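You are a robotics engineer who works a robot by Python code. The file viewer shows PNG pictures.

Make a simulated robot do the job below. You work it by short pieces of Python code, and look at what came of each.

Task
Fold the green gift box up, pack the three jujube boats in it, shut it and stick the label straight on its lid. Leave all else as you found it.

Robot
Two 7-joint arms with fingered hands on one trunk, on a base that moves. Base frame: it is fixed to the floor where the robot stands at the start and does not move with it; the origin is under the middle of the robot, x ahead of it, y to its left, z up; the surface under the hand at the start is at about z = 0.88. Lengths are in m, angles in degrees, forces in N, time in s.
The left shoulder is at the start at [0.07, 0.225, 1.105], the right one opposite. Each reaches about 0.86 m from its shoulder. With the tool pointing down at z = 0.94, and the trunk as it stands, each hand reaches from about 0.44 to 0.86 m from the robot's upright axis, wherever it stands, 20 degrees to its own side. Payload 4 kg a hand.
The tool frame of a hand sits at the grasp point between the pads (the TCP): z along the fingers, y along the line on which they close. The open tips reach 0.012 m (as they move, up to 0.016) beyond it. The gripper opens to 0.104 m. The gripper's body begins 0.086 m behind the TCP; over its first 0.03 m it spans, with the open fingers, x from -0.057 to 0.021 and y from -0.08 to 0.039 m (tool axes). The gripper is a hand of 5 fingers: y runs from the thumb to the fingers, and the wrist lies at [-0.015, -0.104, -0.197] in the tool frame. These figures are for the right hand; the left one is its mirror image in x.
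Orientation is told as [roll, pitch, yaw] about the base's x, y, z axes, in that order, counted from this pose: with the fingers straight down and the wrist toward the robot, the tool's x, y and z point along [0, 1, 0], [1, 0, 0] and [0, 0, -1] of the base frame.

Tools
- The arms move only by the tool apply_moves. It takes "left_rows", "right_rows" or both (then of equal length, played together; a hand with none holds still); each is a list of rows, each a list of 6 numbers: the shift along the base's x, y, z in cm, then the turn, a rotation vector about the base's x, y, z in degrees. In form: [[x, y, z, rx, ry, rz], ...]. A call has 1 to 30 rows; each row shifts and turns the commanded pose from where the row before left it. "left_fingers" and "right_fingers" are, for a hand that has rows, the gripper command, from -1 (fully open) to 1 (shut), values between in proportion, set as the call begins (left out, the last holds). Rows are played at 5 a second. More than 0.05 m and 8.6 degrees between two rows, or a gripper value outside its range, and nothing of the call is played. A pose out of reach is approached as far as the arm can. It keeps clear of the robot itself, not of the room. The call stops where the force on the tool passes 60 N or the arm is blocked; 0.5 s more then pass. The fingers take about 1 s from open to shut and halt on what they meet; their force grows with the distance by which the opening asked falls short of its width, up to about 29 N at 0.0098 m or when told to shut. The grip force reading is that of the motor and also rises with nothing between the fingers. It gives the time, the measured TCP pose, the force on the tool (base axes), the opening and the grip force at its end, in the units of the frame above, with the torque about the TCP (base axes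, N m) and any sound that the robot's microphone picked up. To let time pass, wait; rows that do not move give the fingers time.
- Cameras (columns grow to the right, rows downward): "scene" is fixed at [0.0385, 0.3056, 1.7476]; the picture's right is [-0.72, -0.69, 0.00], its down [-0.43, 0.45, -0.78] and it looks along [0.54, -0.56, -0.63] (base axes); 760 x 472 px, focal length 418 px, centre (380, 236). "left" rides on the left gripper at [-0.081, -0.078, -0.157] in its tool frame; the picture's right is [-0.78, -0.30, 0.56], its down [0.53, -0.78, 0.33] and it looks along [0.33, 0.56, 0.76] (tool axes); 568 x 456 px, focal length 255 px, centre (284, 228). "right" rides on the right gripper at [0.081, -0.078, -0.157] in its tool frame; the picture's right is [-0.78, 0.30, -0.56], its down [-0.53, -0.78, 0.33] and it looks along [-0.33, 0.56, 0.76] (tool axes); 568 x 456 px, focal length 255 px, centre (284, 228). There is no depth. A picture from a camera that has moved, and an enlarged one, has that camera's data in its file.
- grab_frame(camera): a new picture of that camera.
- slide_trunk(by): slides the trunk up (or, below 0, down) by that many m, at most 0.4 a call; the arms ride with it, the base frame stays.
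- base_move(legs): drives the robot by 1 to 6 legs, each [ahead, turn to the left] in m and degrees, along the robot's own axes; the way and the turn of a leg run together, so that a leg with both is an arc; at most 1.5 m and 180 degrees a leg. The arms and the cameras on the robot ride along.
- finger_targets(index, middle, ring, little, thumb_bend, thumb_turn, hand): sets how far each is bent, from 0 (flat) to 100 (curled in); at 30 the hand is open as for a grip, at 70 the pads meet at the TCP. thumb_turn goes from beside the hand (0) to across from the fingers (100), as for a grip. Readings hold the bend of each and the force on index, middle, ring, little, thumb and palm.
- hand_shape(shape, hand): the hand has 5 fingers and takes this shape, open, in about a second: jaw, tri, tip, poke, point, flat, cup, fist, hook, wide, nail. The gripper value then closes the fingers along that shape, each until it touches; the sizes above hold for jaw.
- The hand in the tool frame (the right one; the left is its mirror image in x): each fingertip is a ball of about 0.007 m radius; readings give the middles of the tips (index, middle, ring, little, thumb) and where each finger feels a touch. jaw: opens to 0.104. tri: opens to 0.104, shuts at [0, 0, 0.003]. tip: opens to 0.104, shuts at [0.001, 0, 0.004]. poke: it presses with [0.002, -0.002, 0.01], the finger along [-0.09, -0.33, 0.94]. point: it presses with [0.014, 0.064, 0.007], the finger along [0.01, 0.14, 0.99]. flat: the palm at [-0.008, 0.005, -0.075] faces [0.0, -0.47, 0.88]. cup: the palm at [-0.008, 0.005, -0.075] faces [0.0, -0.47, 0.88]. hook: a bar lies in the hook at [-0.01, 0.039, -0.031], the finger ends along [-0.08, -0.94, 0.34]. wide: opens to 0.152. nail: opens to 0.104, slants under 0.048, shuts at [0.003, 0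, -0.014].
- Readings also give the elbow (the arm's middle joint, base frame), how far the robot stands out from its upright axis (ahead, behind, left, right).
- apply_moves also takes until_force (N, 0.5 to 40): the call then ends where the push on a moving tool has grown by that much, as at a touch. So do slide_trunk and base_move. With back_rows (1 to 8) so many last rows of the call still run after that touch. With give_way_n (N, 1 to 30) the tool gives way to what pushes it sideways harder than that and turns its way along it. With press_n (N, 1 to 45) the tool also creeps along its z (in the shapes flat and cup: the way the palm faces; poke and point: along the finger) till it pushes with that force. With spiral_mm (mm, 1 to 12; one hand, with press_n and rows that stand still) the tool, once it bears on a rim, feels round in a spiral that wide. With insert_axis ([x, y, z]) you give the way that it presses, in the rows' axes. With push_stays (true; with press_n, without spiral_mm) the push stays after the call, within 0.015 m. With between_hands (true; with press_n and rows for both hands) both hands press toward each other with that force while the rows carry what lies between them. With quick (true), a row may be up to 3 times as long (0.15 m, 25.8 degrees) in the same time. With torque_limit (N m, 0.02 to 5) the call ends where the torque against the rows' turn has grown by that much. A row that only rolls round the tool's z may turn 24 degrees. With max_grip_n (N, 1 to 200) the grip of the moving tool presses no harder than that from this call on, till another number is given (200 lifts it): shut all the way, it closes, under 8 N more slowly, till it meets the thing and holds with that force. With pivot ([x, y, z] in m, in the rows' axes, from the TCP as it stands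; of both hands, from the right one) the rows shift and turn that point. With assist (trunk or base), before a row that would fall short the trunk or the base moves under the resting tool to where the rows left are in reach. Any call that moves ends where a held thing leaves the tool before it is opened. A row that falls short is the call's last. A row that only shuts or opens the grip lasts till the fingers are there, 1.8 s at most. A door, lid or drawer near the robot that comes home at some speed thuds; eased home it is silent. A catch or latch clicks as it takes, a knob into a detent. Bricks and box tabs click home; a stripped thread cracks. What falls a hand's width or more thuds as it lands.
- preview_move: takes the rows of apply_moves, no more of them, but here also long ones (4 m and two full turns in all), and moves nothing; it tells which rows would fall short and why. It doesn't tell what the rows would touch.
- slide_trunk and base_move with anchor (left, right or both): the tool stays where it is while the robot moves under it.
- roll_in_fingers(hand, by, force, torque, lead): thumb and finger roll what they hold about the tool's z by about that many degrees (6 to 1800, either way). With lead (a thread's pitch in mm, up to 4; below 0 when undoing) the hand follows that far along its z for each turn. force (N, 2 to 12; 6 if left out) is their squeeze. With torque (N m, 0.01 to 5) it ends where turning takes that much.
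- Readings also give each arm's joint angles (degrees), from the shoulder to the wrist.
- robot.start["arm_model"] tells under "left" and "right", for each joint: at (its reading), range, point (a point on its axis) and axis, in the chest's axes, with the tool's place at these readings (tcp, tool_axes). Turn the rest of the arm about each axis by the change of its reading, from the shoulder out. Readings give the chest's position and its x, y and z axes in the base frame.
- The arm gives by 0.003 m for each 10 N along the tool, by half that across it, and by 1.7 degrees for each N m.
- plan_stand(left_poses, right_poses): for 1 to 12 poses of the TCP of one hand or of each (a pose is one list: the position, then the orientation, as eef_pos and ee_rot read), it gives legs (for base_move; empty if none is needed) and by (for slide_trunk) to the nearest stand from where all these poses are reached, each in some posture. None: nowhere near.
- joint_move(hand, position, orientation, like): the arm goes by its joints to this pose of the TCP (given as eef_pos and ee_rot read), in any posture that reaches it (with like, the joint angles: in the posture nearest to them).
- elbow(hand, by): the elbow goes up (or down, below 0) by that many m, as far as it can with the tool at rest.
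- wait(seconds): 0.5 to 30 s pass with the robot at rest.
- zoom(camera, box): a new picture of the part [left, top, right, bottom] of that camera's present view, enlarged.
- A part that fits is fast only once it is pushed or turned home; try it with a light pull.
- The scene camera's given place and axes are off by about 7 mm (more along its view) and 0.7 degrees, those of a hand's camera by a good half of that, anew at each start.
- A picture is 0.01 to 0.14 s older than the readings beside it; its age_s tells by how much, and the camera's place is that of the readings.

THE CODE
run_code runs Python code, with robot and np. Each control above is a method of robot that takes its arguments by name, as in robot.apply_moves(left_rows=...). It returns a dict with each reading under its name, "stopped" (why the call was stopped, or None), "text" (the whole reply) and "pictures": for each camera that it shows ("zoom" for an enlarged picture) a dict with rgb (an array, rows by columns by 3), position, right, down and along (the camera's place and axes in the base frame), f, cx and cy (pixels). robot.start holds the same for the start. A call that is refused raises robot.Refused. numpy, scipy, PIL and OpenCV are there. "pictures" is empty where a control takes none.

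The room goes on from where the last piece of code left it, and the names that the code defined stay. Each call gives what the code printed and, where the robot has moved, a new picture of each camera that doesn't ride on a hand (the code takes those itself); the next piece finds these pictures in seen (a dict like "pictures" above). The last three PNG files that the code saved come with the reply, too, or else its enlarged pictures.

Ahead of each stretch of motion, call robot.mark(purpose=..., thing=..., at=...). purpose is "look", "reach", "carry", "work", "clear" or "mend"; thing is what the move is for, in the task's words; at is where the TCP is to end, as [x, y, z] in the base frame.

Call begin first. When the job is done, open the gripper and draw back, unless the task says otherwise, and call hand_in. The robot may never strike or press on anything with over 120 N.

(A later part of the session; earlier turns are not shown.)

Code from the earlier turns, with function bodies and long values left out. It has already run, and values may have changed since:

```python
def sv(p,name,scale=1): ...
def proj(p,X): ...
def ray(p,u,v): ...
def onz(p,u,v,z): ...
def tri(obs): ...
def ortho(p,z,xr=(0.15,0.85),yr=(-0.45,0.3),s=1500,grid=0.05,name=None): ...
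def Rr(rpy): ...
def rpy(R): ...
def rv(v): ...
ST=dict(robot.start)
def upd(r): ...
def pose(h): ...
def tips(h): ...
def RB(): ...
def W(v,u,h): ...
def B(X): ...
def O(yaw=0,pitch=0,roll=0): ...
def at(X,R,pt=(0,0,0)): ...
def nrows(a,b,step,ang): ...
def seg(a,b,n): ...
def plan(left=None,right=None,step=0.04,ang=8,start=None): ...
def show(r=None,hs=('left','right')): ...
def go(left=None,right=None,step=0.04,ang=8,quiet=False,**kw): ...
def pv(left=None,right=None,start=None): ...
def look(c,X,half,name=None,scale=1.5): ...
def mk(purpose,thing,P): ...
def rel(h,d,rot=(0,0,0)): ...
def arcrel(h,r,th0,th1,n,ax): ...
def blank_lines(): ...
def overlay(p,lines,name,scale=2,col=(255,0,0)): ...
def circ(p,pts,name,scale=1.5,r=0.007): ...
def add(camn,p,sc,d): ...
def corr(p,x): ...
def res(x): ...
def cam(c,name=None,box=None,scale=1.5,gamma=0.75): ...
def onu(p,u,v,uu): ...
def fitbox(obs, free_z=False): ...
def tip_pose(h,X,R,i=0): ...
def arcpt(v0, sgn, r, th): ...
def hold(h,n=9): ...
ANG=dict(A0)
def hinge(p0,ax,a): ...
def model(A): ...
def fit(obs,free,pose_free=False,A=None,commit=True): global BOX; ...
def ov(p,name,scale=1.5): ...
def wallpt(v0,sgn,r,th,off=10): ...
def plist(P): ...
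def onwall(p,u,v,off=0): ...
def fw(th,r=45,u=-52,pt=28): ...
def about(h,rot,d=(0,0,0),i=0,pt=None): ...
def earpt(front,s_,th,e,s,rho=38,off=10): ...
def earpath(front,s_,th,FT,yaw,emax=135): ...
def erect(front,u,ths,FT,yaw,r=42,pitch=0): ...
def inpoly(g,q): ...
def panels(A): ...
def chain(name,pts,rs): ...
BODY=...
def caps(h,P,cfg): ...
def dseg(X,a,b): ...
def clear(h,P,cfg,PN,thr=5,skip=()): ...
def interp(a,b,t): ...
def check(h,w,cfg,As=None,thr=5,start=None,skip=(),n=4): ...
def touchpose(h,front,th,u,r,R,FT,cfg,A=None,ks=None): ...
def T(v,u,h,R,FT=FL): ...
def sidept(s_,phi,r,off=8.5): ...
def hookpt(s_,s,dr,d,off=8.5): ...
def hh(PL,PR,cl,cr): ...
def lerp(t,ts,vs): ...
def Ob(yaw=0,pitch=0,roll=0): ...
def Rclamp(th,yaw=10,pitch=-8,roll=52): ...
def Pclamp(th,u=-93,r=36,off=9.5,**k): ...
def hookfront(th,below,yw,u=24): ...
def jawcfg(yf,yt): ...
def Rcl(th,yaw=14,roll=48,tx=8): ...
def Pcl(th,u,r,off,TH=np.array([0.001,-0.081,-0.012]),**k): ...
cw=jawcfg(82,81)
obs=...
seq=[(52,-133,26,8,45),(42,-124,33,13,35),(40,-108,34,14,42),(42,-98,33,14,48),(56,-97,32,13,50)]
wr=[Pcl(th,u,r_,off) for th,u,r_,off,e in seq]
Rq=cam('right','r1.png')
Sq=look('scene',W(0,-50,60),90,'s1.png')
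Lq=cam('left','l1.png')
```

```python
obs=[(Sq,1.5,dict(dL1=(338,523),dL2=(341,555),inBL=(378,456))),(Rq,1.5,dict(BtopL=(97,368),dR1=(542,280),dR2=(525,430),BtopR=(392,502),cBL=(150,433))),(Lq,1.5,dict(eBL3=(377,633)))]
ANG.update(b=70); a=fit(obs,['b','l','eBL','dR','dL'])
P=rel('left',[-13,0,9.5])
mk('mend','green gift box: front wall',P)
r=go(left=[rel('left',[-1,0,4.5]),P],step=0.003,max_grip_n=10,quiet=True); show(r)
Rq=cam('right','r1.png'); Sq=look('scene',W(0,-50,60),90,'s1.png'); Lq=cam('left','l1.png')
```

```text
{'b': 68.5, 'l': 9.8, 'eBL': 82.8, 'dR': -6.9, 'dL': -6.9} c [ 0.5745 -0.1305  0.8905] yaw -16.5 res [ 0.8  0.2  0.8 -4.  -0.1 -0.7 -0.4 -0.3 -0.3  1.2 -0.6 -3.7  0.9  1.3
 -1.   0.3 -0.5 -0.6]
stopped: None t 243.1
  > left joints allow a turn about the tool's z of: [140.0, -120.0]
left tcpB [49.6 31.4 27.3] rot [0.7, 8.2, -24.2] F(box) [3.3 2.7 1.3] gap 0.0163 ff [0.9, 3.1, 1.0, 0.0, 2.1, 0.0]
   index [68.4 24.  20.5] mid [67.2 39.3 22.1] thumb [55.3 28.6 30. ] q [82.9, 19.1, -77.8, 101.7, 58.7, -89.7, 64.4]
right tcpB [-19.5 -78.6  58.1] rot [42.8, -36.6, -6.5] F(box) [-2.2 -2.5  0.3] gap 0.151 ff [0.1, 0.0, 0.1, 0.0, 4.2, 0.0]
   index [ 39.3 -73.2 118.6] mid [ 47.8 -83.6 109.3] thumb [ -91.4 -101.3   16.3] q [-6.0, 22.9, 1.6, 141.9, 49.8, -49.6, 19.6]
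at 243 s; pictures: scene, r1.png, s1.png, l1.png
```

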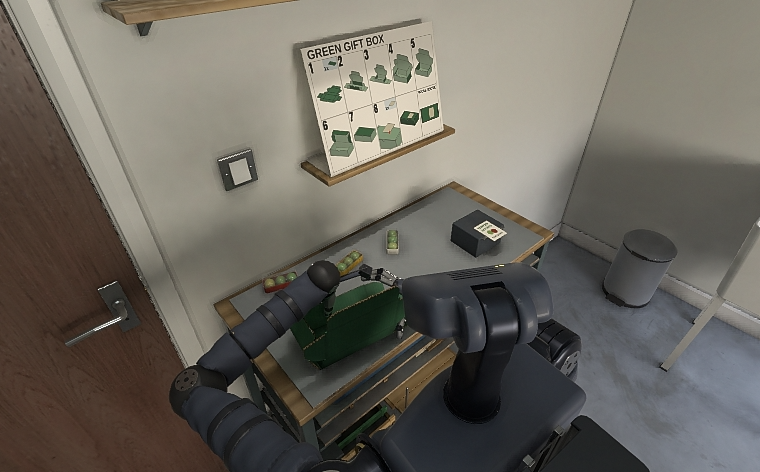

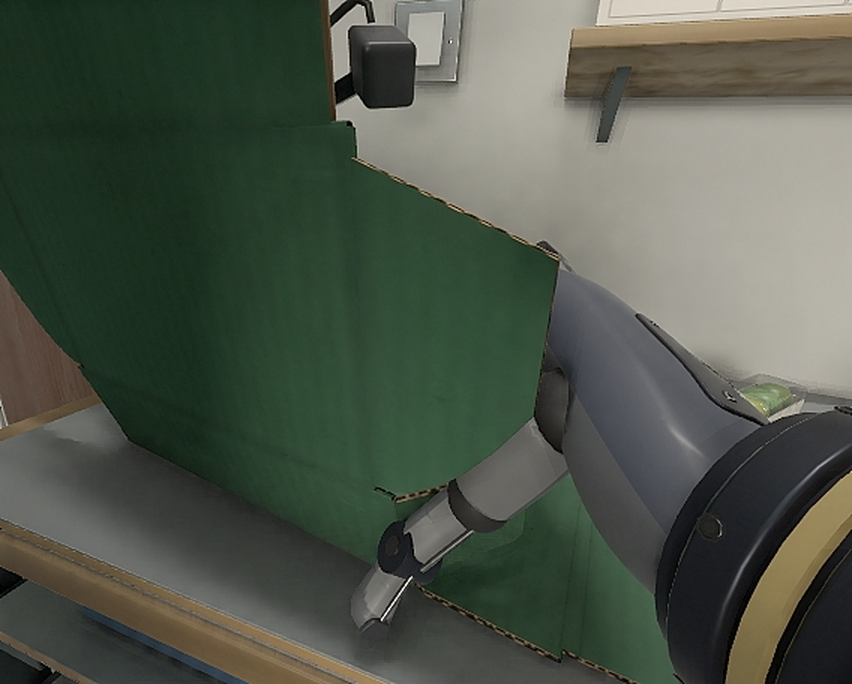

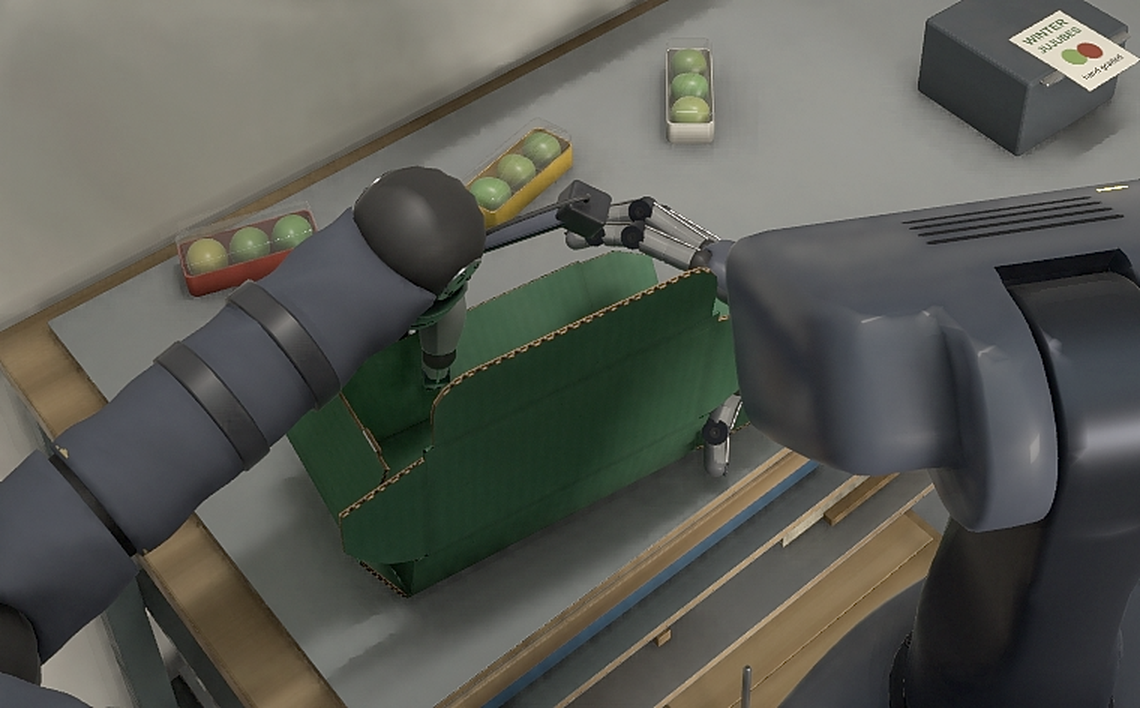

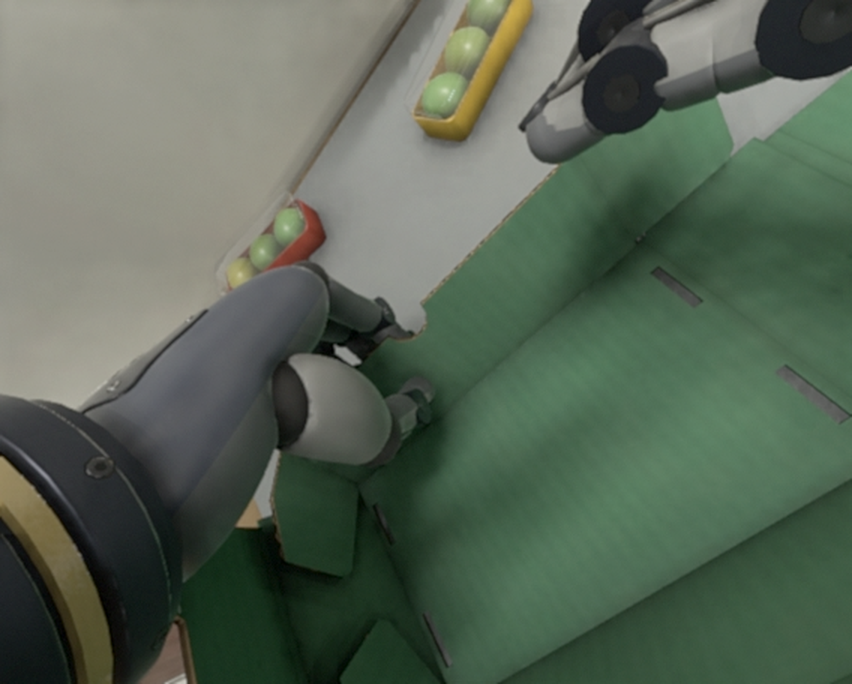

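```python
ANG.update(dL=0,dR=0)
obs=[(Sq,1.5,dict(dL1=(340,515),cBL=(408,597),inBL=(387,470),eFR2=(653,257))),(Rq,1.5,dict(BtopL=(79,366),cBL=(130,441),dR1=(559,260),BtopR=(395,499),sideBR=(560,660))),
(Lq,1.5,dict(slotFR=(677,286),slotBR=(813,393),slotFL=(385,524),slotBL=(437,639),eFR3=(733,152),nR=(423,302),eFL3=(350,572),eBL3=(382,620)))]
a=fit(obs,['b','l','f','eBL','eFL','sL','tx','ty'],pose_free=True); show()
ov(Lq,'l1.png'); ov(Rq,'r1.png')
print(clear('left',pose('left'),jawcfg(18,6),panels(ANG),30,('front','floor')),ST.get('right_touch'))
```

```text
{'b': 74.6, 'l': 6.0, 'f': 63.5, 'eBL': 80.8, 'eFL': 81.6, 'sL': 66.6, 'tx': -0.1, 'ty': -0.1} c [ 0.5666 -0.1267  0.8905] yaw -14.7 res [-0.4  0.5  1.4  0.  -0.1 -0.2 -1.5  0.2  0.2 -0.2 -2.7 -0.6  0.7 -0.8
 -0.   0.5  1.2  2.7  0.2  0.5 -0.4  0.1 -0.8 -0.6 -0.6 -0.9  0.3 -1.3
 -0.6  0.8  0.1  0.1 -0.1 -0.1]
left tcpB [59.1 28.1 27.3] rot [0.7, 8.2, -24.2] F(box) [3.3 2.6 1.3] gap 0.0163 ff [0.9, 3.1, 1.0, 0.0, 2.1, 0.0]
   index [77.7 20.1 20.5] mid [77.  35.4 22.1] thumb [64.7 25.1 30. ] q [82.9, 19.1, -77.8, 101.7, 58.7, -89.7, 64.4]
right tcpB [-13.4 -79.6  58.1] rot [42.8, -36.6, -6.5] F(box) [-2.3 -2.5  0.3] gap 0.151 ff [0.1, 0.0, 0.1, 0.0, 4.2, 0.0]
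   index [ 45.5 -76.2 118.6] mid [ 53.6 -86.8 109.3] thumb [ -86.1 -100.1   16.3] q [-6.0, 22.9, 1.6, 141.9, 49.8, -49.6, 19.6]
{'index-table': 16.7, 'mid-table': 16.9, 'ring-table': 21.1, 'little-eFL': 24.3, 'thumb-table': 21.0} [None, None, None, None, [0.0007, -0.0576, -0.0238]]
at 243 s; pictures: l1.png, r1.png
```

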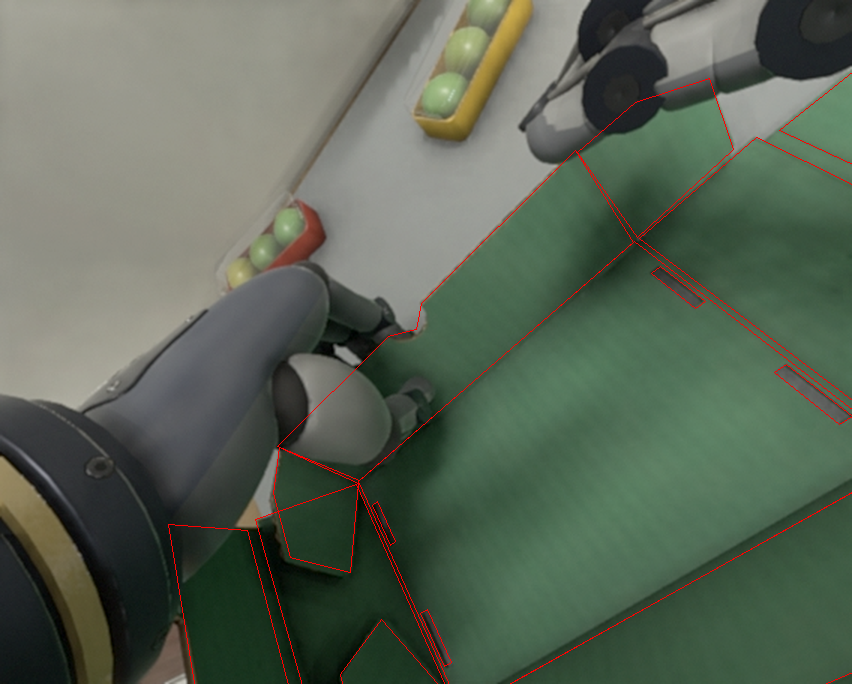

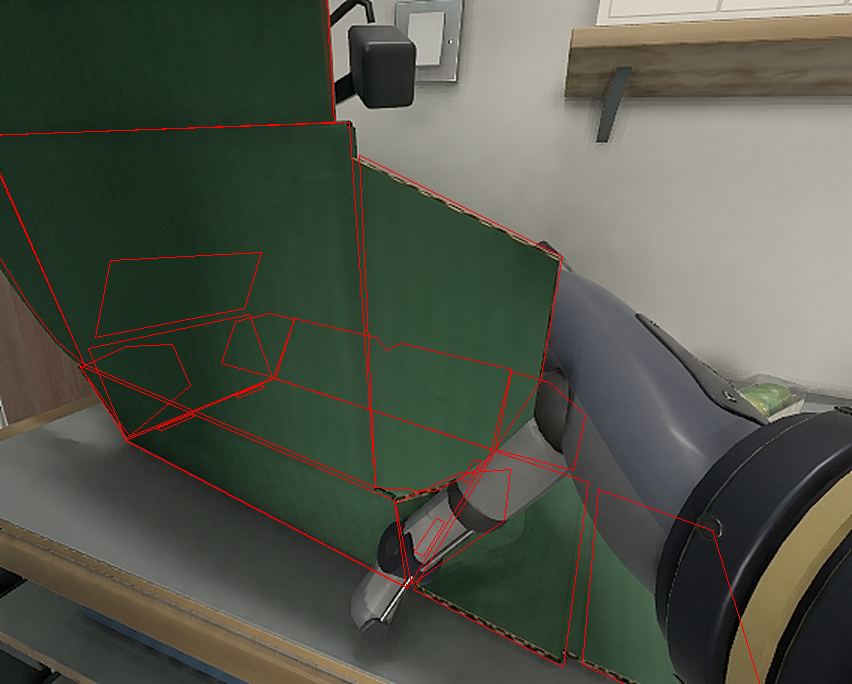

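```python
mk('work','green gift box: front wall',rel('left',[-13,-2,1.5]))
r=upd(robot.finger_targets(index=5,middle=5,ring=5,little=0,hand='right')); print(ST['right_fingertips'],ST['right_bend'])
r=go(left=[rel('left',[-13,-2,1.5])],step=0.003,quiet=True); show(r)
print(ST.get('right_touch'))
Rq=cam('right','r1.png'); Sq=look('scene',W(0,-50,60),90,'s1.png'); Lq=cam('left','l1.png')
```

```text
[[0.0116, 0.0908, -0.0193], [-0.0104, 0.091, -0.0087], [-0.0316, 0.0921, -0.0178], [-0.0538, 0.0772, -0.037], [-0.0037, -0.0832, -0.0141]] [5.0, 10.0, 5.0, 0.0, 0.0, 100.0]
stopped: None t 245.7
  > left joints allow a turn about the tool's z of: [150.0, -130.0]
left tcpB [46.  25.2 27.3] rot [0.8, 8.2, -24.2] F(box) [ 2.4  3.1 -0.1] gap 0.0162 ff [1.6, 2.8, 0.8, 0.0, 1.9, 0.0]
   index [64.6 17.2 20.5] mid [63.9 32.5 22.1] thumb [51.7 22.2 30. ] q [82.7, 19.3, -77.7, 104.3, 58.6, -91.1, 66.5]
right tcpB [-13.5 -79.6  57.9] rot [42.9, -36.6, -6.3] F(box) [-2.5 -3.4  0.7] gap 0.1603 ff [0.0, 0.0, 0.0, 0.0, 5.2, 0.0]
   index [ 46.3 -75.5 129.8] mid [ 66.9 -84.8 119.3] thumb [ -82.4 -102.2   14.6] q [-6.0, 22.9, 1.7, 141.9, 49.9, -49.6, 19.6]
[None, None, None, None, [-0.0018, -0.0596, -0.0228]]
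at 246 s; pictures: scene, r1.png, s1.png, l1.png
```

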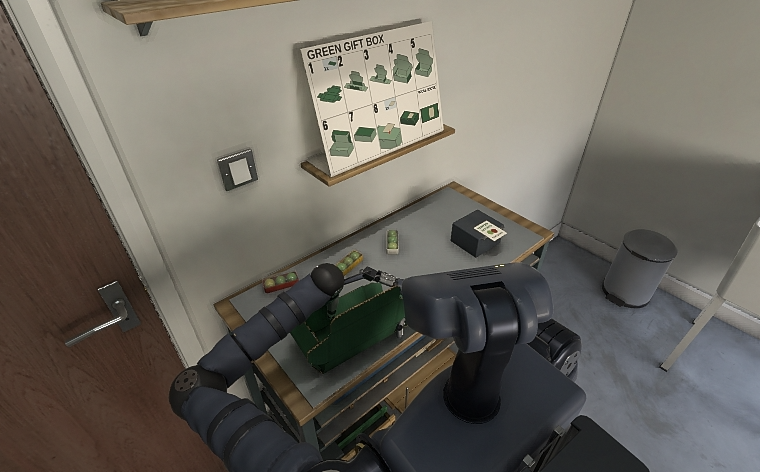

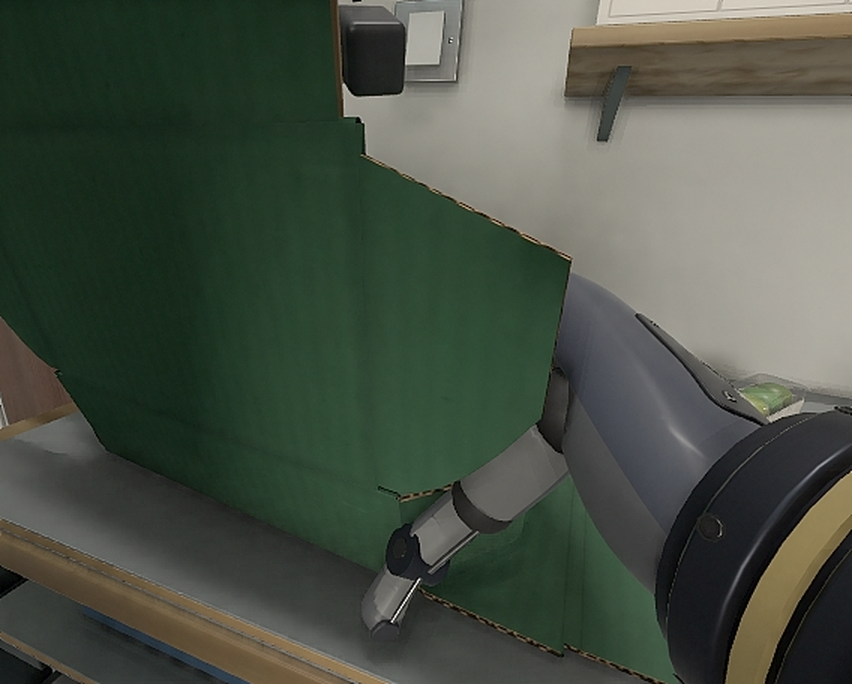

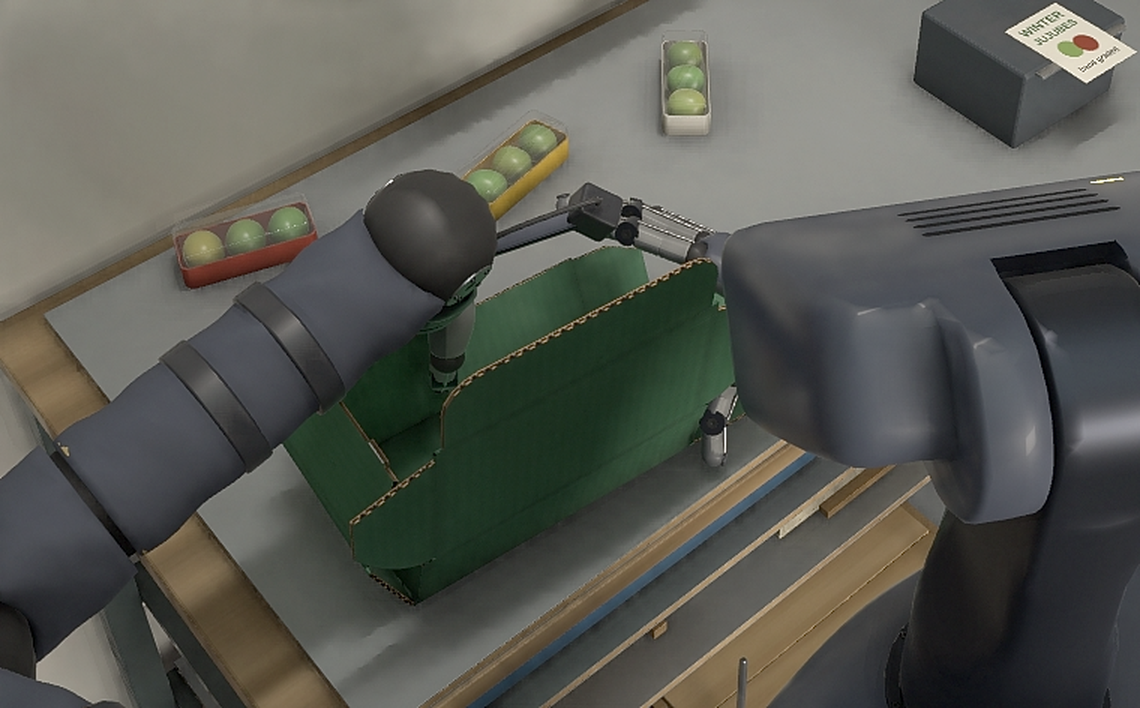

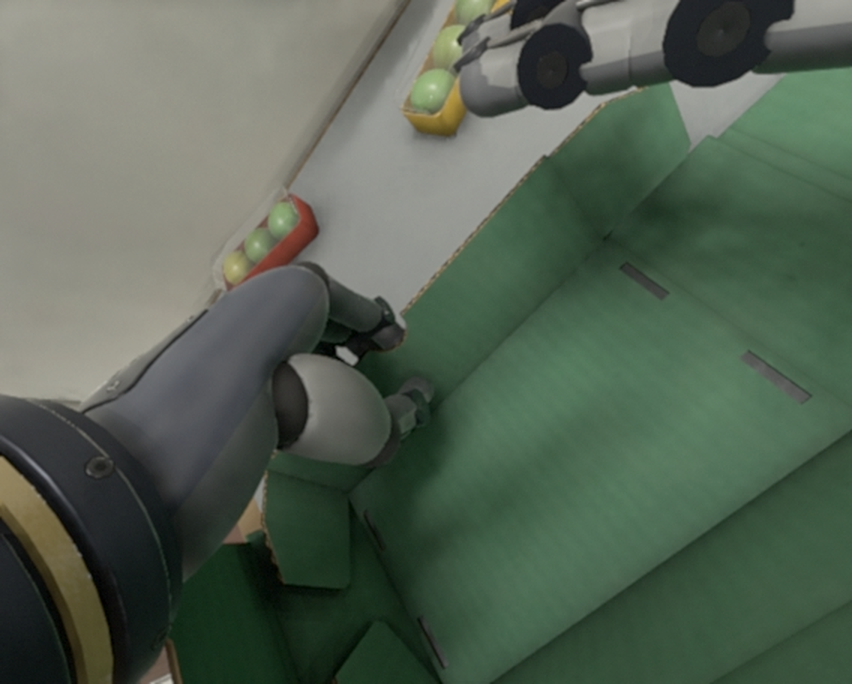

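```python
obs=[(Sq,1.5,dict(dL1=(350,522),cBL=(417,603),eFR2=(640,249))),(Rq,1.5,dict(BtopL=(55,372),cBL=(107,450),dR1=(571,260),BtopR=(398,497),sideBR=(562,655))),
(Lq,1.5,dict(slotFR=(644,281),slotBR=(777,377),slotFL=(375,530),slotBL=(433,642),eFR3=(689,148),FtopR=(546,155),nR=(401,315),eFL3=(349,588),eBL3=(378,622)))]
a=fit(obs,['b','l','f','eBL','eFL'],pose_free=True); show()
pR,RR=pose('right'); C=pR+RR@np.array([-0.0018,-0.0596,-0.0228]); print('contact',B(C),'axes',np.round(RR.T@RB(),2))
def fingcfg(h):
    t=np.array(ST[h+'_fingertips'])*1000*(np.array([-1,1,1]) if h=='left' else 1); out=list(BODY)
    for n,mc,tp in zip(('index','mid','ring','little'),((13,36,-81),(-7,37,-80),(-25,33,-85),(-44,26,-90)),t[:4]):
        mc=np.array(mc,float); d=tp-mc; L=np.linalg.norm(d); nrm=np.array([0,d[2],-d[1]]); nrm/=np.linalg.norm(nrm); Lf={'index':85,'mid':92,'ring':92,'little':76}[n]; bow=np.sqrt(max(Lf**2-L**2,0))*0.42
        out+=chain(n,[mc,mc+0.5*d+bow*nrm,mc+0.8*d+0.6*bow*nrm,tp],[9.5,8.5,7])
    return out+[c for c in jawcfg(60,abs(t[4,1])) if c[0]=='thumb']
cf=fingcfg('right')
for ry,rz in ((15,0),(20,0),(24,0),(20,6),(24,6),(28,6)):
    P=about('right',[0,ry,rz],pt=C)
    print(ry,rz,[(n,np.round(b)) for n,a,b,r_ in caps('right',P,cf) if r_==7],clear('right',P,cf,panels(dict(ANG,eBR=60)),5,('eBR','back')))
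```

```text
{'b': 75.4, 'l': 5.9, 'f': 68.8, 'eBL': 81.0, 'eFL': 77.5} c [ 0.5613 -0.1228  0.8905] yaw -11.4 res [ 0.1  0.3 -0.1  0.  -0.4  2.4  0.3 -0.  -1.1 -0.4  1.2 -1.1  0.6  1.2
  1.6  1.5 -0.1  1.1 -2.  -0.1  1.4 -0.9 -0.3 -1.8 -0.4  2.  -0.3  2.7
  1.8  0.4 -0.5 -2.8  0.5  0.4]
left tcpB [53.4 19.8 27.3] rot [0.8, 8.2, -24.2] F(box) [ 2.6  3.  -0.1] gap 0.0162 ff [1.6, 2.8, 0.8, 0.0, 1.9, 0.0]
   index [71.4 10.8 20.5] mid [71.6 26.1 22.1] thumb [58.8 16.5 30. ] q [82.7, 19.3, -77.7, 104.3, 58.6, -91.1, 66.5]
right tcpB [-12.1 -81.5  57.9] rot [42.9, -36.6, -6.3] F(box) [-2.7 -3.2  0.7] gap 0.1603 ff [0.0, 0.0, 0.0, 0.0, 5.2, 0.0]
   index [ 47.9 -80.7 129.8] mid [ 68.  -91.2 119.3] thumb [ -82.1 -100.1   14.6] q [-6.0, 22.9, 1.7, 141.9, 49.9, -49.6, 19.6]
contact [ -67.4 -103.3   34.8] axes [[-0.47  0.69  0.55]
 [ 0.8   0.07  0.6 ]
 [ 0.37  0.72 -0.59]]
15 0 [('index', array([ 69., -81.,  97.])), ('mid', array([ 85., -91.,  81.])), ('ring', array([  84., -110.,   68.])), ('little', array([  73., -140.,   61.]))] {'thumb-dR': 0.9}
20 0 [('index', array([ 73., -81.,  85.])), ('mid', array([ 89., -91.,  68.])), ('ring', array([  86., -110.,   55.])), ('little', array([  74., -140.,   49.]))] {'ring-eFR': -1.2, 'ring-front': 2.5, 'little-eFR': -3.7, 'thumb-dR': 3.0}
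24 0 [('index', array([ 77., -81.,  75.])), ('mid', array([ 91., -91.,  57.])), ('ring', array([  87., -110.,   44.])), ('little', array([  75., -140.,   39.]))] {'mid-front': 0.3, 'mid-eFR': 2.1, 'ring-eFR': -7.0, 'ring-front': 4.8, 'little-eFR': -7.4, 'thumb-dR': 4.8}
20 6 [('index', array([ 70., -67.,  85.])), ('mid', array([ 87., -76.,  68.])), ('ring', array([ 86., -94.,  55.])), ('little', array([  77., -125.,   48.]))] {'ring-front': -3.1, 'ring-eFR': -1.3, 'little-eFR': -7.6, 'thumb-dR': 4.6}
24 6 [('index', array([ 74., -67.,  75.])), ('mid', array([ 89., -76.,  57.])), ('ring', array([ 87., -94.,  44.])), ('little', array([  78., -125.,   38.]))] {'mid-front': -0.3, 'ring-front': -5.4, 'ring-eFR': -7.5, 'little-eFR': -7.9}
28 6 [('index', array([ 76., -67.,  65.])), ('mid', array([ 90., -76.,  46.])), ('ring', array([ 87., -94.,  33.])), ('little', array([  78., -125.,   28.]))] {'index-front': 4.3, 'mid-front': -8.2, 'mid-eFR': 1.8, 'ring-front': -3.2, 'ring-eFR': -8.1, 'little-eFR': -7.4}
at 246 s; pictures: none, as the robot has not moved
```

```python
mk('work','green gift box: back wall',about('right',[0,14,0],pt=C))
r=upd(robot.finger_targets(index=2,middle=2,ring=100,little=100,thumb_bend=16,hand='right')); show(r); print(ST['right_fingertips'],ST['right_bend'],ST.get('right_touch'))
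r=go(right=[about('right',[3,13,2],pt=C)],step=0.005,ang=3,quiet=True); show(r); print(ST.get('right_touch'))
Rq=cam('right','r1.png'); Sq=look('scene',W(0,-50,60),90,'s1.png'); Lq=cam('left','l1.png')
```

```text
stopped: None t 247.0
left tcpB [51.9 19.3 26.4] rot [0.8, 8.2, -24.2] F(box) [ 3.5  3.9 -0.1] gap 0.0162 ff [1.9, 2.6, 0.3, 0.1, 1.9, 0.0]
   index [68.9  9.3 19.5] mid [69.5 26.6 20.7] thumb [57.4 16.  29.1] q [82.7, 19.2, -77.7, 104.3, 58.6, -91.1, 66.5]
right tcpB [-11.9 -79.4  57.9] rot [43.0, -36.4, -6.6] F(box) [-4.5 -3.9  0.8] gap 0.1559 ff [0.1, 0.0, 0.0, 0.0, 7.2, 0.0]
   index [ 49.4 -81.7 133. ] mid [ 70.  -92.2 123.5] thumb [ -63.3 -106.8    7.9] q [-6.0, 22.8, 1.7, 142.0, 49.5, -50.0, 20.0]
[[0.0111, 0.0935, -0.0229], [-0.011, 0.1037, -0.0171], [-0.0304, 0.0344, 0.0041], [-0.0482, 0.0268, -0.0078], [-0.0226, -0.0728, -0.0095]] [2.0, 2.0, 47.0, 53.0, 3.0, 100.0] [None, None, None, None, [-0.026, -0.073, -0.0059]]
stopped: None t 248.7
  > right joints allow a turn about the tool's z of: [20.0, -220.0]
left tcpB [52.3 18.9 25.8] rot [0.7, 8.3, -24.2] F(box) [1.9 1.7 0. ] gap 0.0162 ff [1.9, 2.1, 0.1, 0.0, 1.9, 0.1]
   index [69.3  8.8 18.9] mid [69.9 26.1 20.1] thumb [57.8 15.6 28.5] q [82.6, 19.2, -77.7, 104.3, 58.6, -91.1, 66.5]
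right tcpB [ -8.2 -79.5  47.5] rot [47.4, -23.9, -6.8] F(box) [-0.1 -2.2  4. ] gap 0.1515 ff [0.1, 0.0, 0.0, 0.0, 7.3, 0.1]
   index [ 68.2 -82.6 107.1] mid [ 86.5 -91.9  92.7] thumb [ -61.9 -106.7    7.5] q [-0.2, 24.3, 1.8, 138.9, 53.6, -60.2, 30.1]
[None, None, None, None, [-0.0329, -0.0738, -0.0053]]
at 250 s; pictures: scene, r1.png, s1.png, l1.png
```

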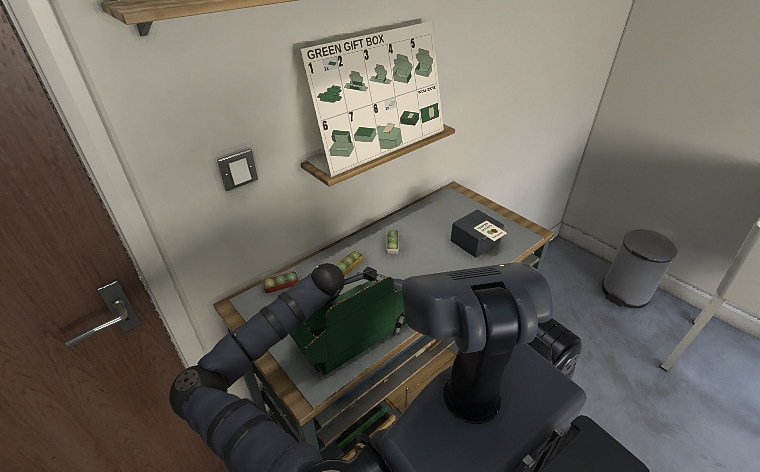

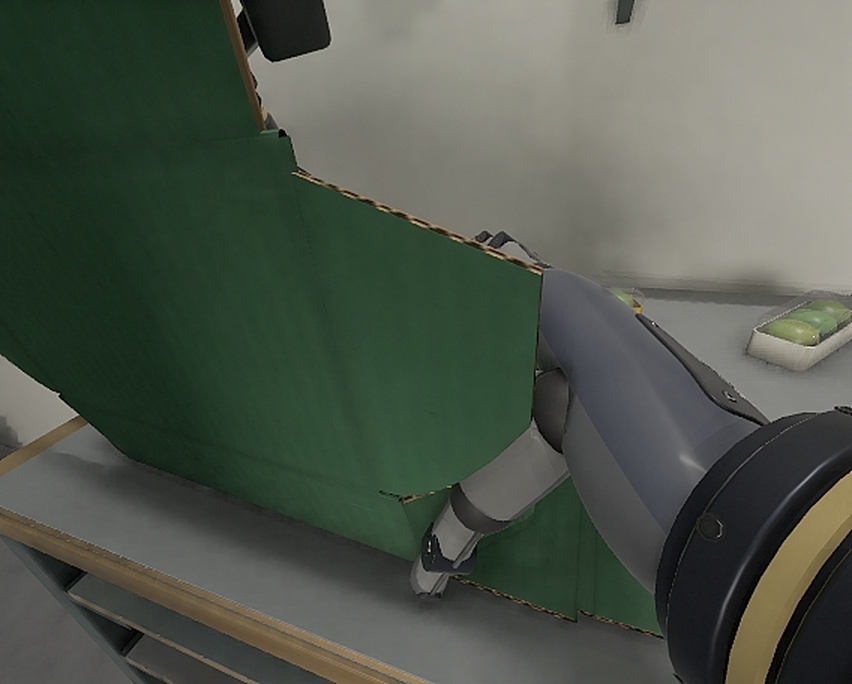

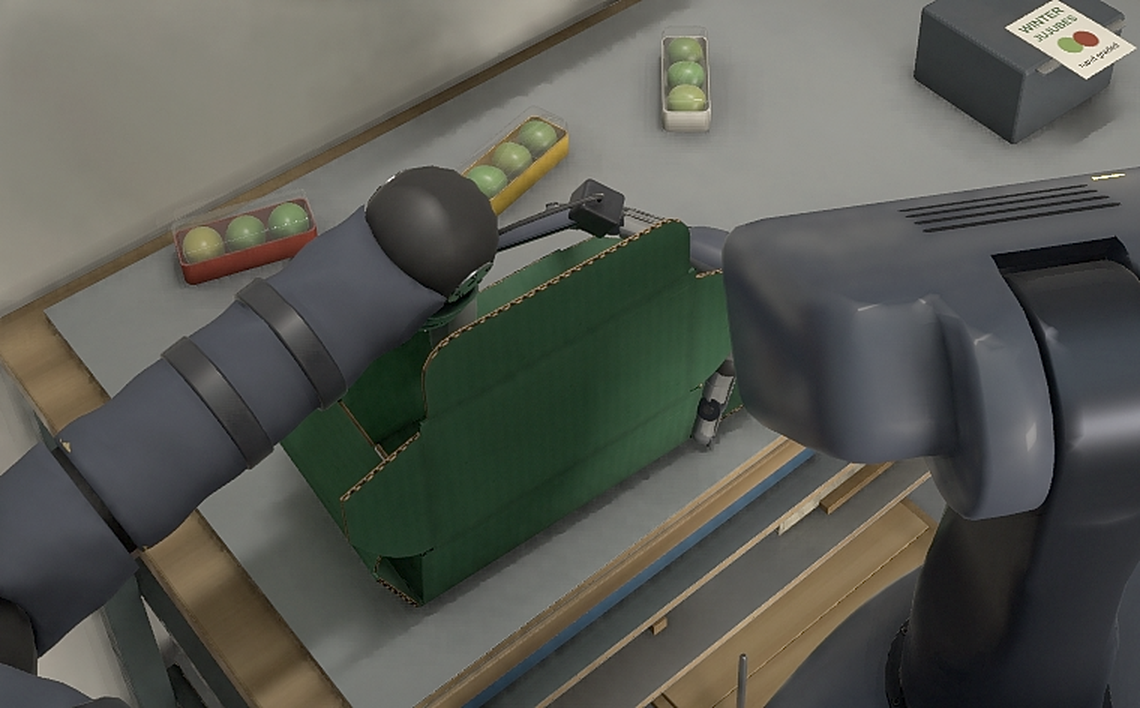

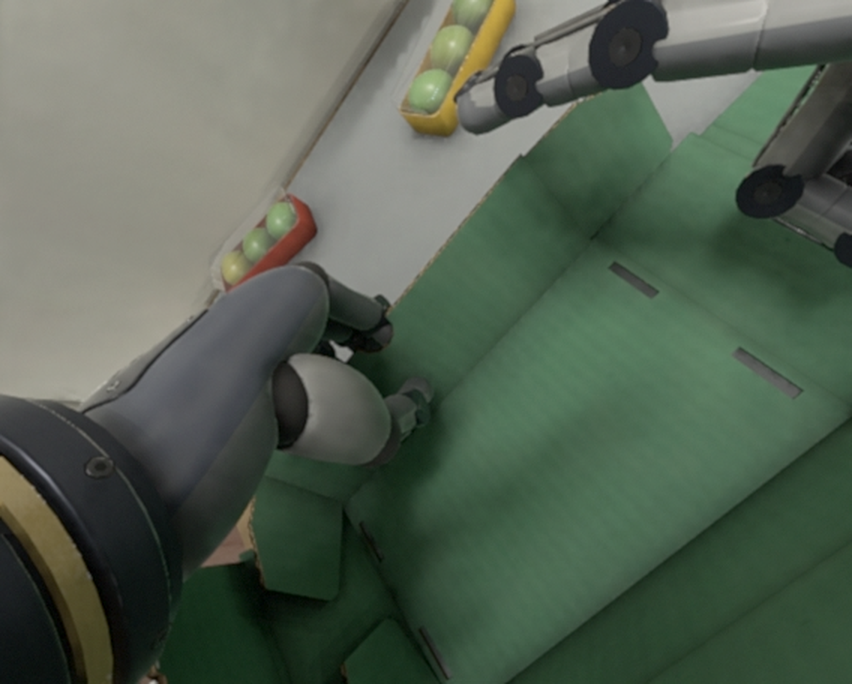

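```python
ANG.update(b=82)
obs=[(Sq,1.5,dict(dL1=(342,499),cBL=(422,605))),(Rq,1.5,dict(BtopL=(58,394),cBL=(130,459),dR1=(543,271),BtopR=(402,500),sideBR=(578,622))),
(Lq,1.5,dict(slotFR=(634,279),slotBR=(768,373),slotFL=(372,541),slotBL=(436,652),eFR3=(671,146),FtopR=(521,154),eFL3=(334,600),eBL3=(384,619)))]
a=fit(obs,['b','l','f','eBL','eFL'],pose_free=True); show()
pR,RR=pose('right'); print('touch',B(pR+RR@np.array(ST['right_touch'][4])),np.round(RR.T@RB(),2),ST['right_fingertips'],ST['right_bend'])
z1=cam('right','r2.png',[230,290,400,426]); z2=look('scene',W(-62,-105,25),22,'s2.png')
for n,a_,b_ in (('ip',(450,548),(709,410)),):
    X,e=tri([(Rq,a_[0]/1.5,a_[1]/1.5),(Sq,b_[0]/1.5,b_[1]/1.5)]); print(n,B(X),np.round((X-pR)@RR*1000),e)
```

```text
{'b': 79.0, 'l': 12.8, 'f': 62.6, 'eBL': 86.5, 'eFL': 69.9} c [ 0.5598 -0.1211  0.8905] yaw -8.9 res [ 0.2  0.4  1.1  0.2  3.1  0.4 -0.8 -1.3  0.6 -2.8 -0.7  0.7 -1.   1.
 -0.4  1.6 -2.2 -1.3  3.6 -1.7  0.7 -2.1 -0.7  3.4  1.2  4.6 -0.3 -2.
  3.6  2. ]
left tcpB [54.8 15.1 25.8] rot [0.7, 8.3, -24.2] F(box) [2.  1.6 0. ] gap 0.0162 ff [1.9, 2.1, 0.1, 0.0, 1.9, 0.1]
   index [71.3  4.3 18.9] mid [72.6 21.6 20.1] thumb [60.1 11.5 28.5] q [82.6, 19.2, -77.7, 104.3, 58.6, -91.1, 66.5]
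right tcpB [-10.  -80.5  47.5] rot [47.4, -23.9, -6.8] F(box) [-0.2 -2.2  4. ] gap 0.1515 ff [0.1, 0.0, 0.0, 0.0, 7.3, 0.1]
   index [ 66.2 -87.  107.1] mid [ 84.1 -97.1  92.7] thumb [ -64.8 -105.4    7.5] q [-0.2, 24.3, 1.8, 138.9, 53.6, -60.2, 30.1]
touch [ -68.1 -108.9   -1.2] [[-0.32  0.67  0.67]
 [ 0.91  0.03  0.41]
 [ 0.25  0.75 -0.62]] [[0.0111, 0.0935, -0.0229], [-0.011, 0.1037, -0.0171], [-0.0226, -0.0243, -0.0359], [-0.0335, -0.0169, -0.0279], [-0.0258, -0.0672, -0.0073]] [2.0, 2.0, 88.0, 82.0, 19.0, 100.0]
ip [ -61.  -113.7   20.8] [-24. -59. -21.] [array([-0.7,  3.3]), array([-1. , -1.6])]
at 250 s; pictures: r2.png, s2.png
```

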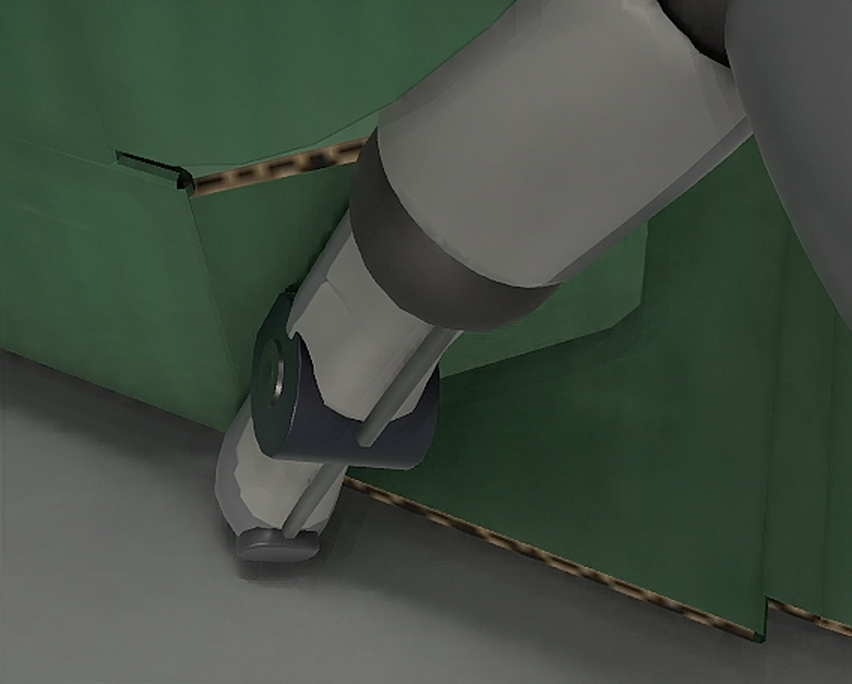

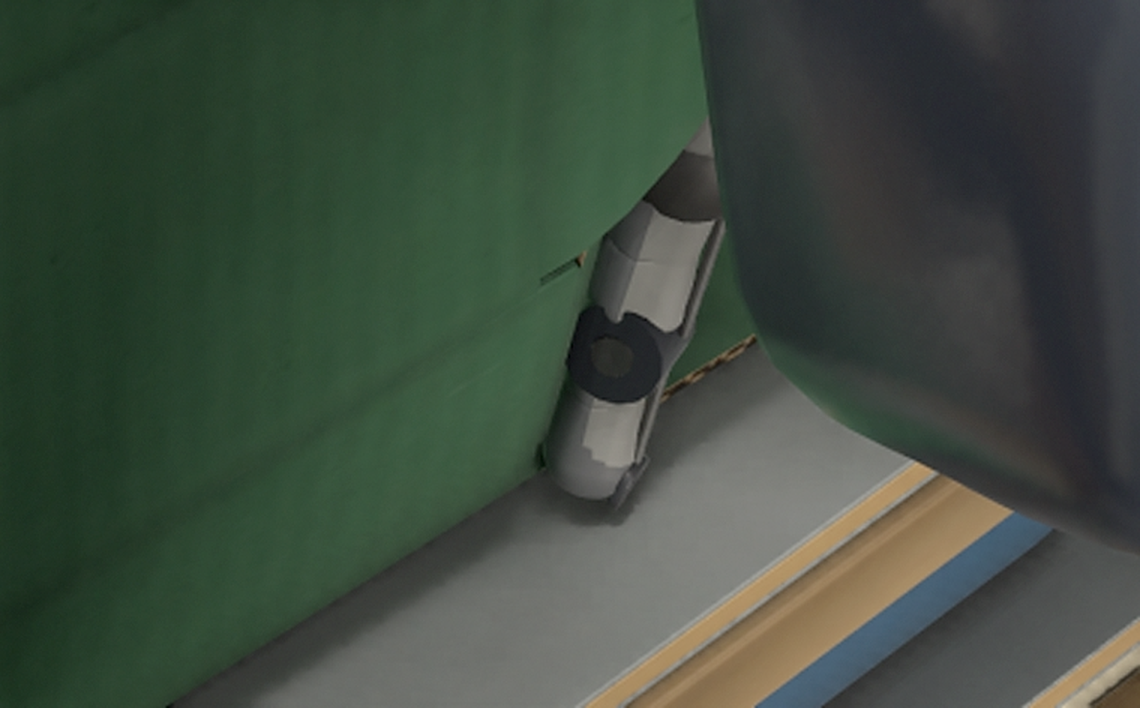

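```python
mk('mend','green gift box: back wall',rel('right',[-9,0,3]))
r=go(right=[rel('right',[-2,0,3]),rel('right',[-10,0,3])],step=0.004,quiet=True); show(r,['right']); print(ST['right_fingertips'][4],ST['right_bend'])
r=upd(robot.finger_targets(thumb_bend=22,thumb_turn=96,hand='right')); show(r); print(ST['right_fingertips'],ST['right_bend'],ST.get('right_touch'))
Rq=cam('right','r1.png'); Sq=look('scene',W(0,-50,60),90,'s1.png'); Lq=cam('left','l1.png')
```

```text
stopped: None t 251.8
  > right joints allow a turn about the tool's z of: [10.0, -220.0]
right tcpB [-21.3 -81.3  49.6] rot [47.7, -24.0, -7.2] F(box) [-0.6 -0.5 -0.3] gap 0.1524 ff [0.0, 0.0, 0.0, 0.1, 0.7, 0.1]
   index [ 54.8 -88.5 109.2] mid [ 72.7 -98.5  94.9] thumb [ -78.3 -104.6   10.2] q [-2.3, 24.4, 2.8, 141.2, 53.5, -60.1, 30.8]
[-0.0238, -0.0688, -0.0075] [2.0, 2.0, 100.0, 100.0, 18.0, 100.0]
stopped: None t 253.1
left tcpB [54.9 15.3 27.1] rot [0.8, 8.3, -24.2] F(box) [2.5 3.4 0.1] gap 0.0146 ff [1.1, 1.9, 3.3, 0.1, 4.2, 0.1]
   index [71.5  5.1 20.2] mid [73.2 21.2 20.8] thumb [59.4 13.  29.1] q [82.7, 19.4, -77.6, 104.3, 58.7, -91.0, 66.4]
right tcpB [-21.9 -81.8  50.1] rot [47.7, -24.1, -6.7] F(box) [-3.3 -3.6  0.2] gap 0.1397 ff [0.0, 0.0, 0.0, 0.1, 4.6, 0.0]
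   index [ 54.1 -88.3 109.9] mid [ 72.1 -98.2  95.6] thumb [-86.1 -63.   49.3] q [-2.3, 24.7, 3.0, 141.0, 54.2, -60.1, 30.4]
[[0.0111, 0.0935, -0.0229], [-0.011, 0.1037, -0.0171], [-0.0245, -0.0095, -0.0624], [-0.0364, -0.0105, -0.0674], [0.0329, -0.0582, -0.0012]] [2.0, 2.0, 100.0, 100.0, 33.0, 84.0] [None, None, None, None, [0.0251, -0.0445, -0.0181]]
at 253 s; pictures: scene, r1.png, s1.png, l1.png
```

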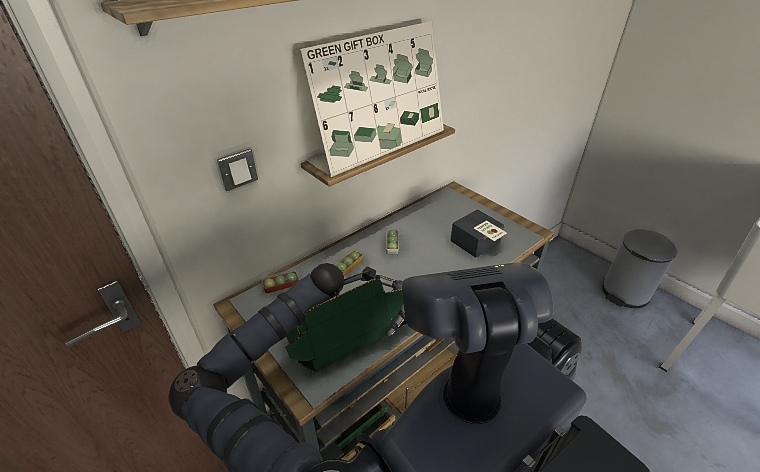

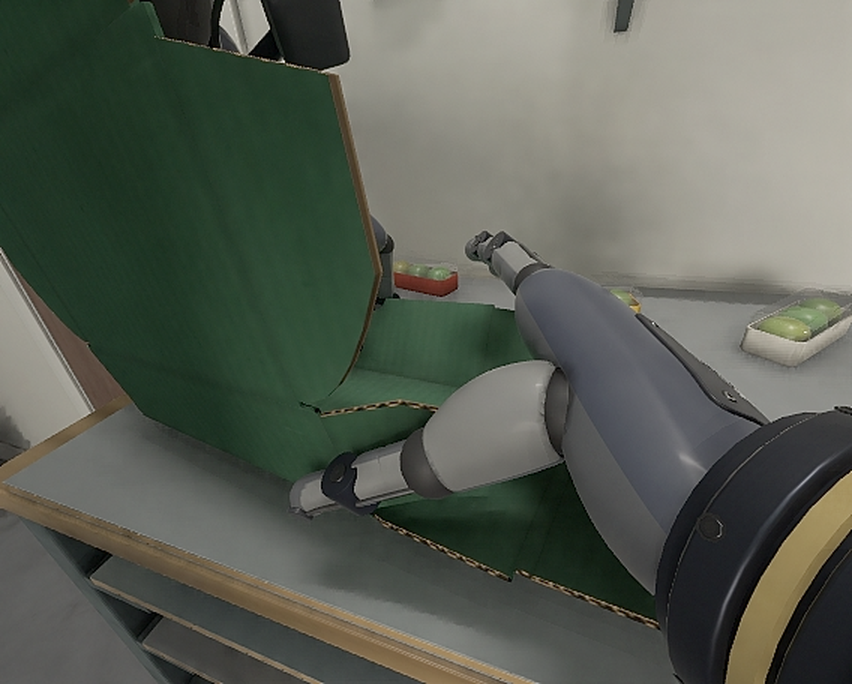

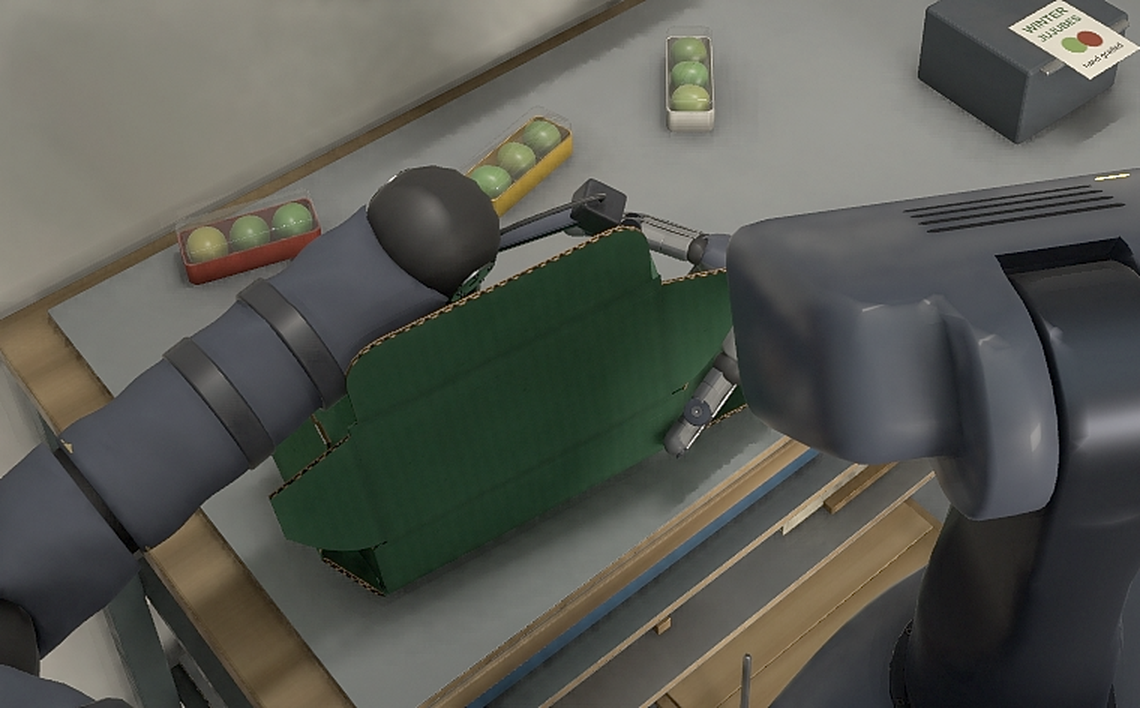

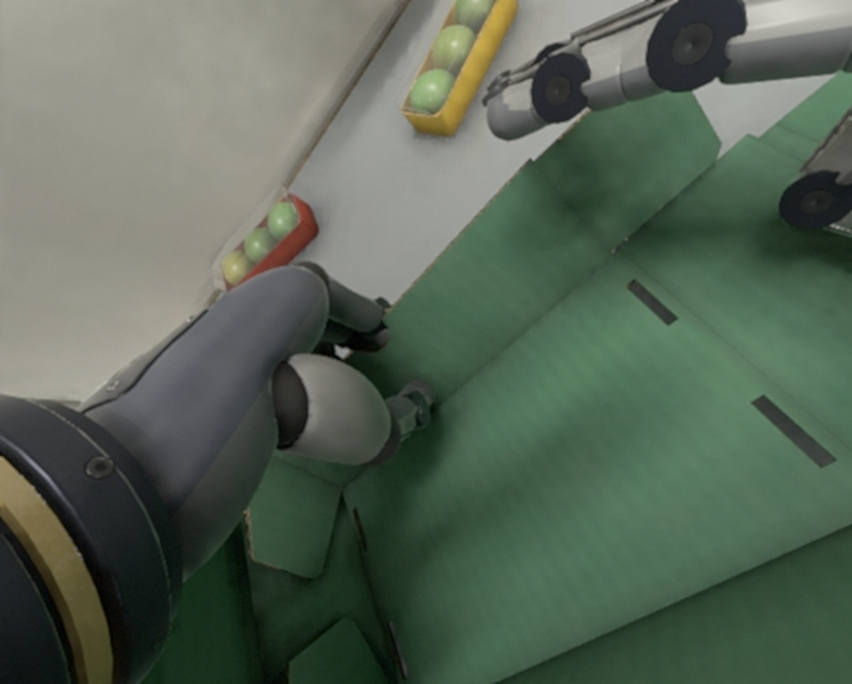

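```python
obs=[(Sq,1.5,dict(dL1=(271,497),cBL=(385,595),lidtipL=(347,437),lidtipR=(660,283))),(Rq,1.5,dict(BtopL=(88,344),cBL=(145,415),dR1=(331,74),BtopR=(321,413),sideBR=(512,581),lidtipR=(155,36))),
(Lq,1.5,dict(slotFR=(652,302),slotBR=(793,430),slotFL=(360,528),slotBL=(397,648),eFR3=(720,150),FtopR=(531,160),eFL3=(316,578),eBL3=(347,618)))]
a=fit(obs,['b','l','f','eBL','eFL','tx','ty','dz','dR','dL'],pose_free=True); show()
pR,RR=pose('right'); print('touch',B(pR+RR@np.array(ST['right_touch'][4])),np.round(RR.T@RB(),2))
P_,_=model(ANG); print({k:np.round(P_[k]) for k in ('cFL','cFR','cBL','cBR','BtopR','FtopR')})
ov(Rq,'r1.png'); ov(Sq,'s1.png')
```

```text
{'b': 78.5, 'l': 2.8, 'f': 66.5, 'eBL': 80.2, 'eFL': 74.0, 'tx': -5.4, 'ty': 5.7, 'dz': 14.8, 'dR': -0.9, 'dL': 0.4} c [ 0.5596 -0.1097  0.8905] yaw -17.5 res [-0.8  0.3  0.8  0.2  0.6 -4.   0.2 -3.6  1.4  0.9 -2.2 -0.1 -0.   2.4
 -0.8  0.6 -1.2  0.2 -2.4 -5.6 -0.6 -0.2 -1.5 -0.9  0.2 -0.1 -0.2 -0.4
 -0.1 -0.6  0.4  0.2 -0.1 -0.3  0.9  0.8]
left tcpB [55.7 12.5 27.1] rot [0.8, 8.3, -24.2] F(box) [2.  3.8 0.1] gap 0.0146 ff [1.1, 1.9, 3.3, 0.1, 4.2, 0.1]
   index [73.6  4.9 20.2] mid [72.9 21.  20.8] thumb [60.5 10.9 29.1] q [82.7, 19.4, -77.6, 104.3, 58.7, -91.0, 66.4]
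right tcpB [ -5.9 -94.9  50.1] rot [47.7, -24.1, -6.7] F(box) [-2.7 -4.   0.2] gap 0.1397 ff [0.0, 0.0, 0.0, 0.1, 4.6, 0.0]
   index [ 70.2 -90.1 109.9] mid [ 89.5 -97.2  95.6] thumb [-72.2 -85.9  49.3] q [-2.3, 24.7, 3.0, 141.0, 54.2, -60.1, 30.4]
touch [ -58.8 -101.4   60. ] [[-0.42  0.6   0.68]
 [ 0.9   0.17  0.41]
 [ 0.13  0.78 -0.61]]
{'cFL': array([ 59., 100.,  -1.]), 'cFR': array([  60., -101.,   18.]), 'cBL': array([-60., 101.,  11.]), 'cBR': array([ -59., -100.,   30.]), 'BtopR': array([-65., -94.,  87.]), 'FtopR': array([ 87., -96.,  68.])}
at 253 s; pictures: r1.png, s1.png
```

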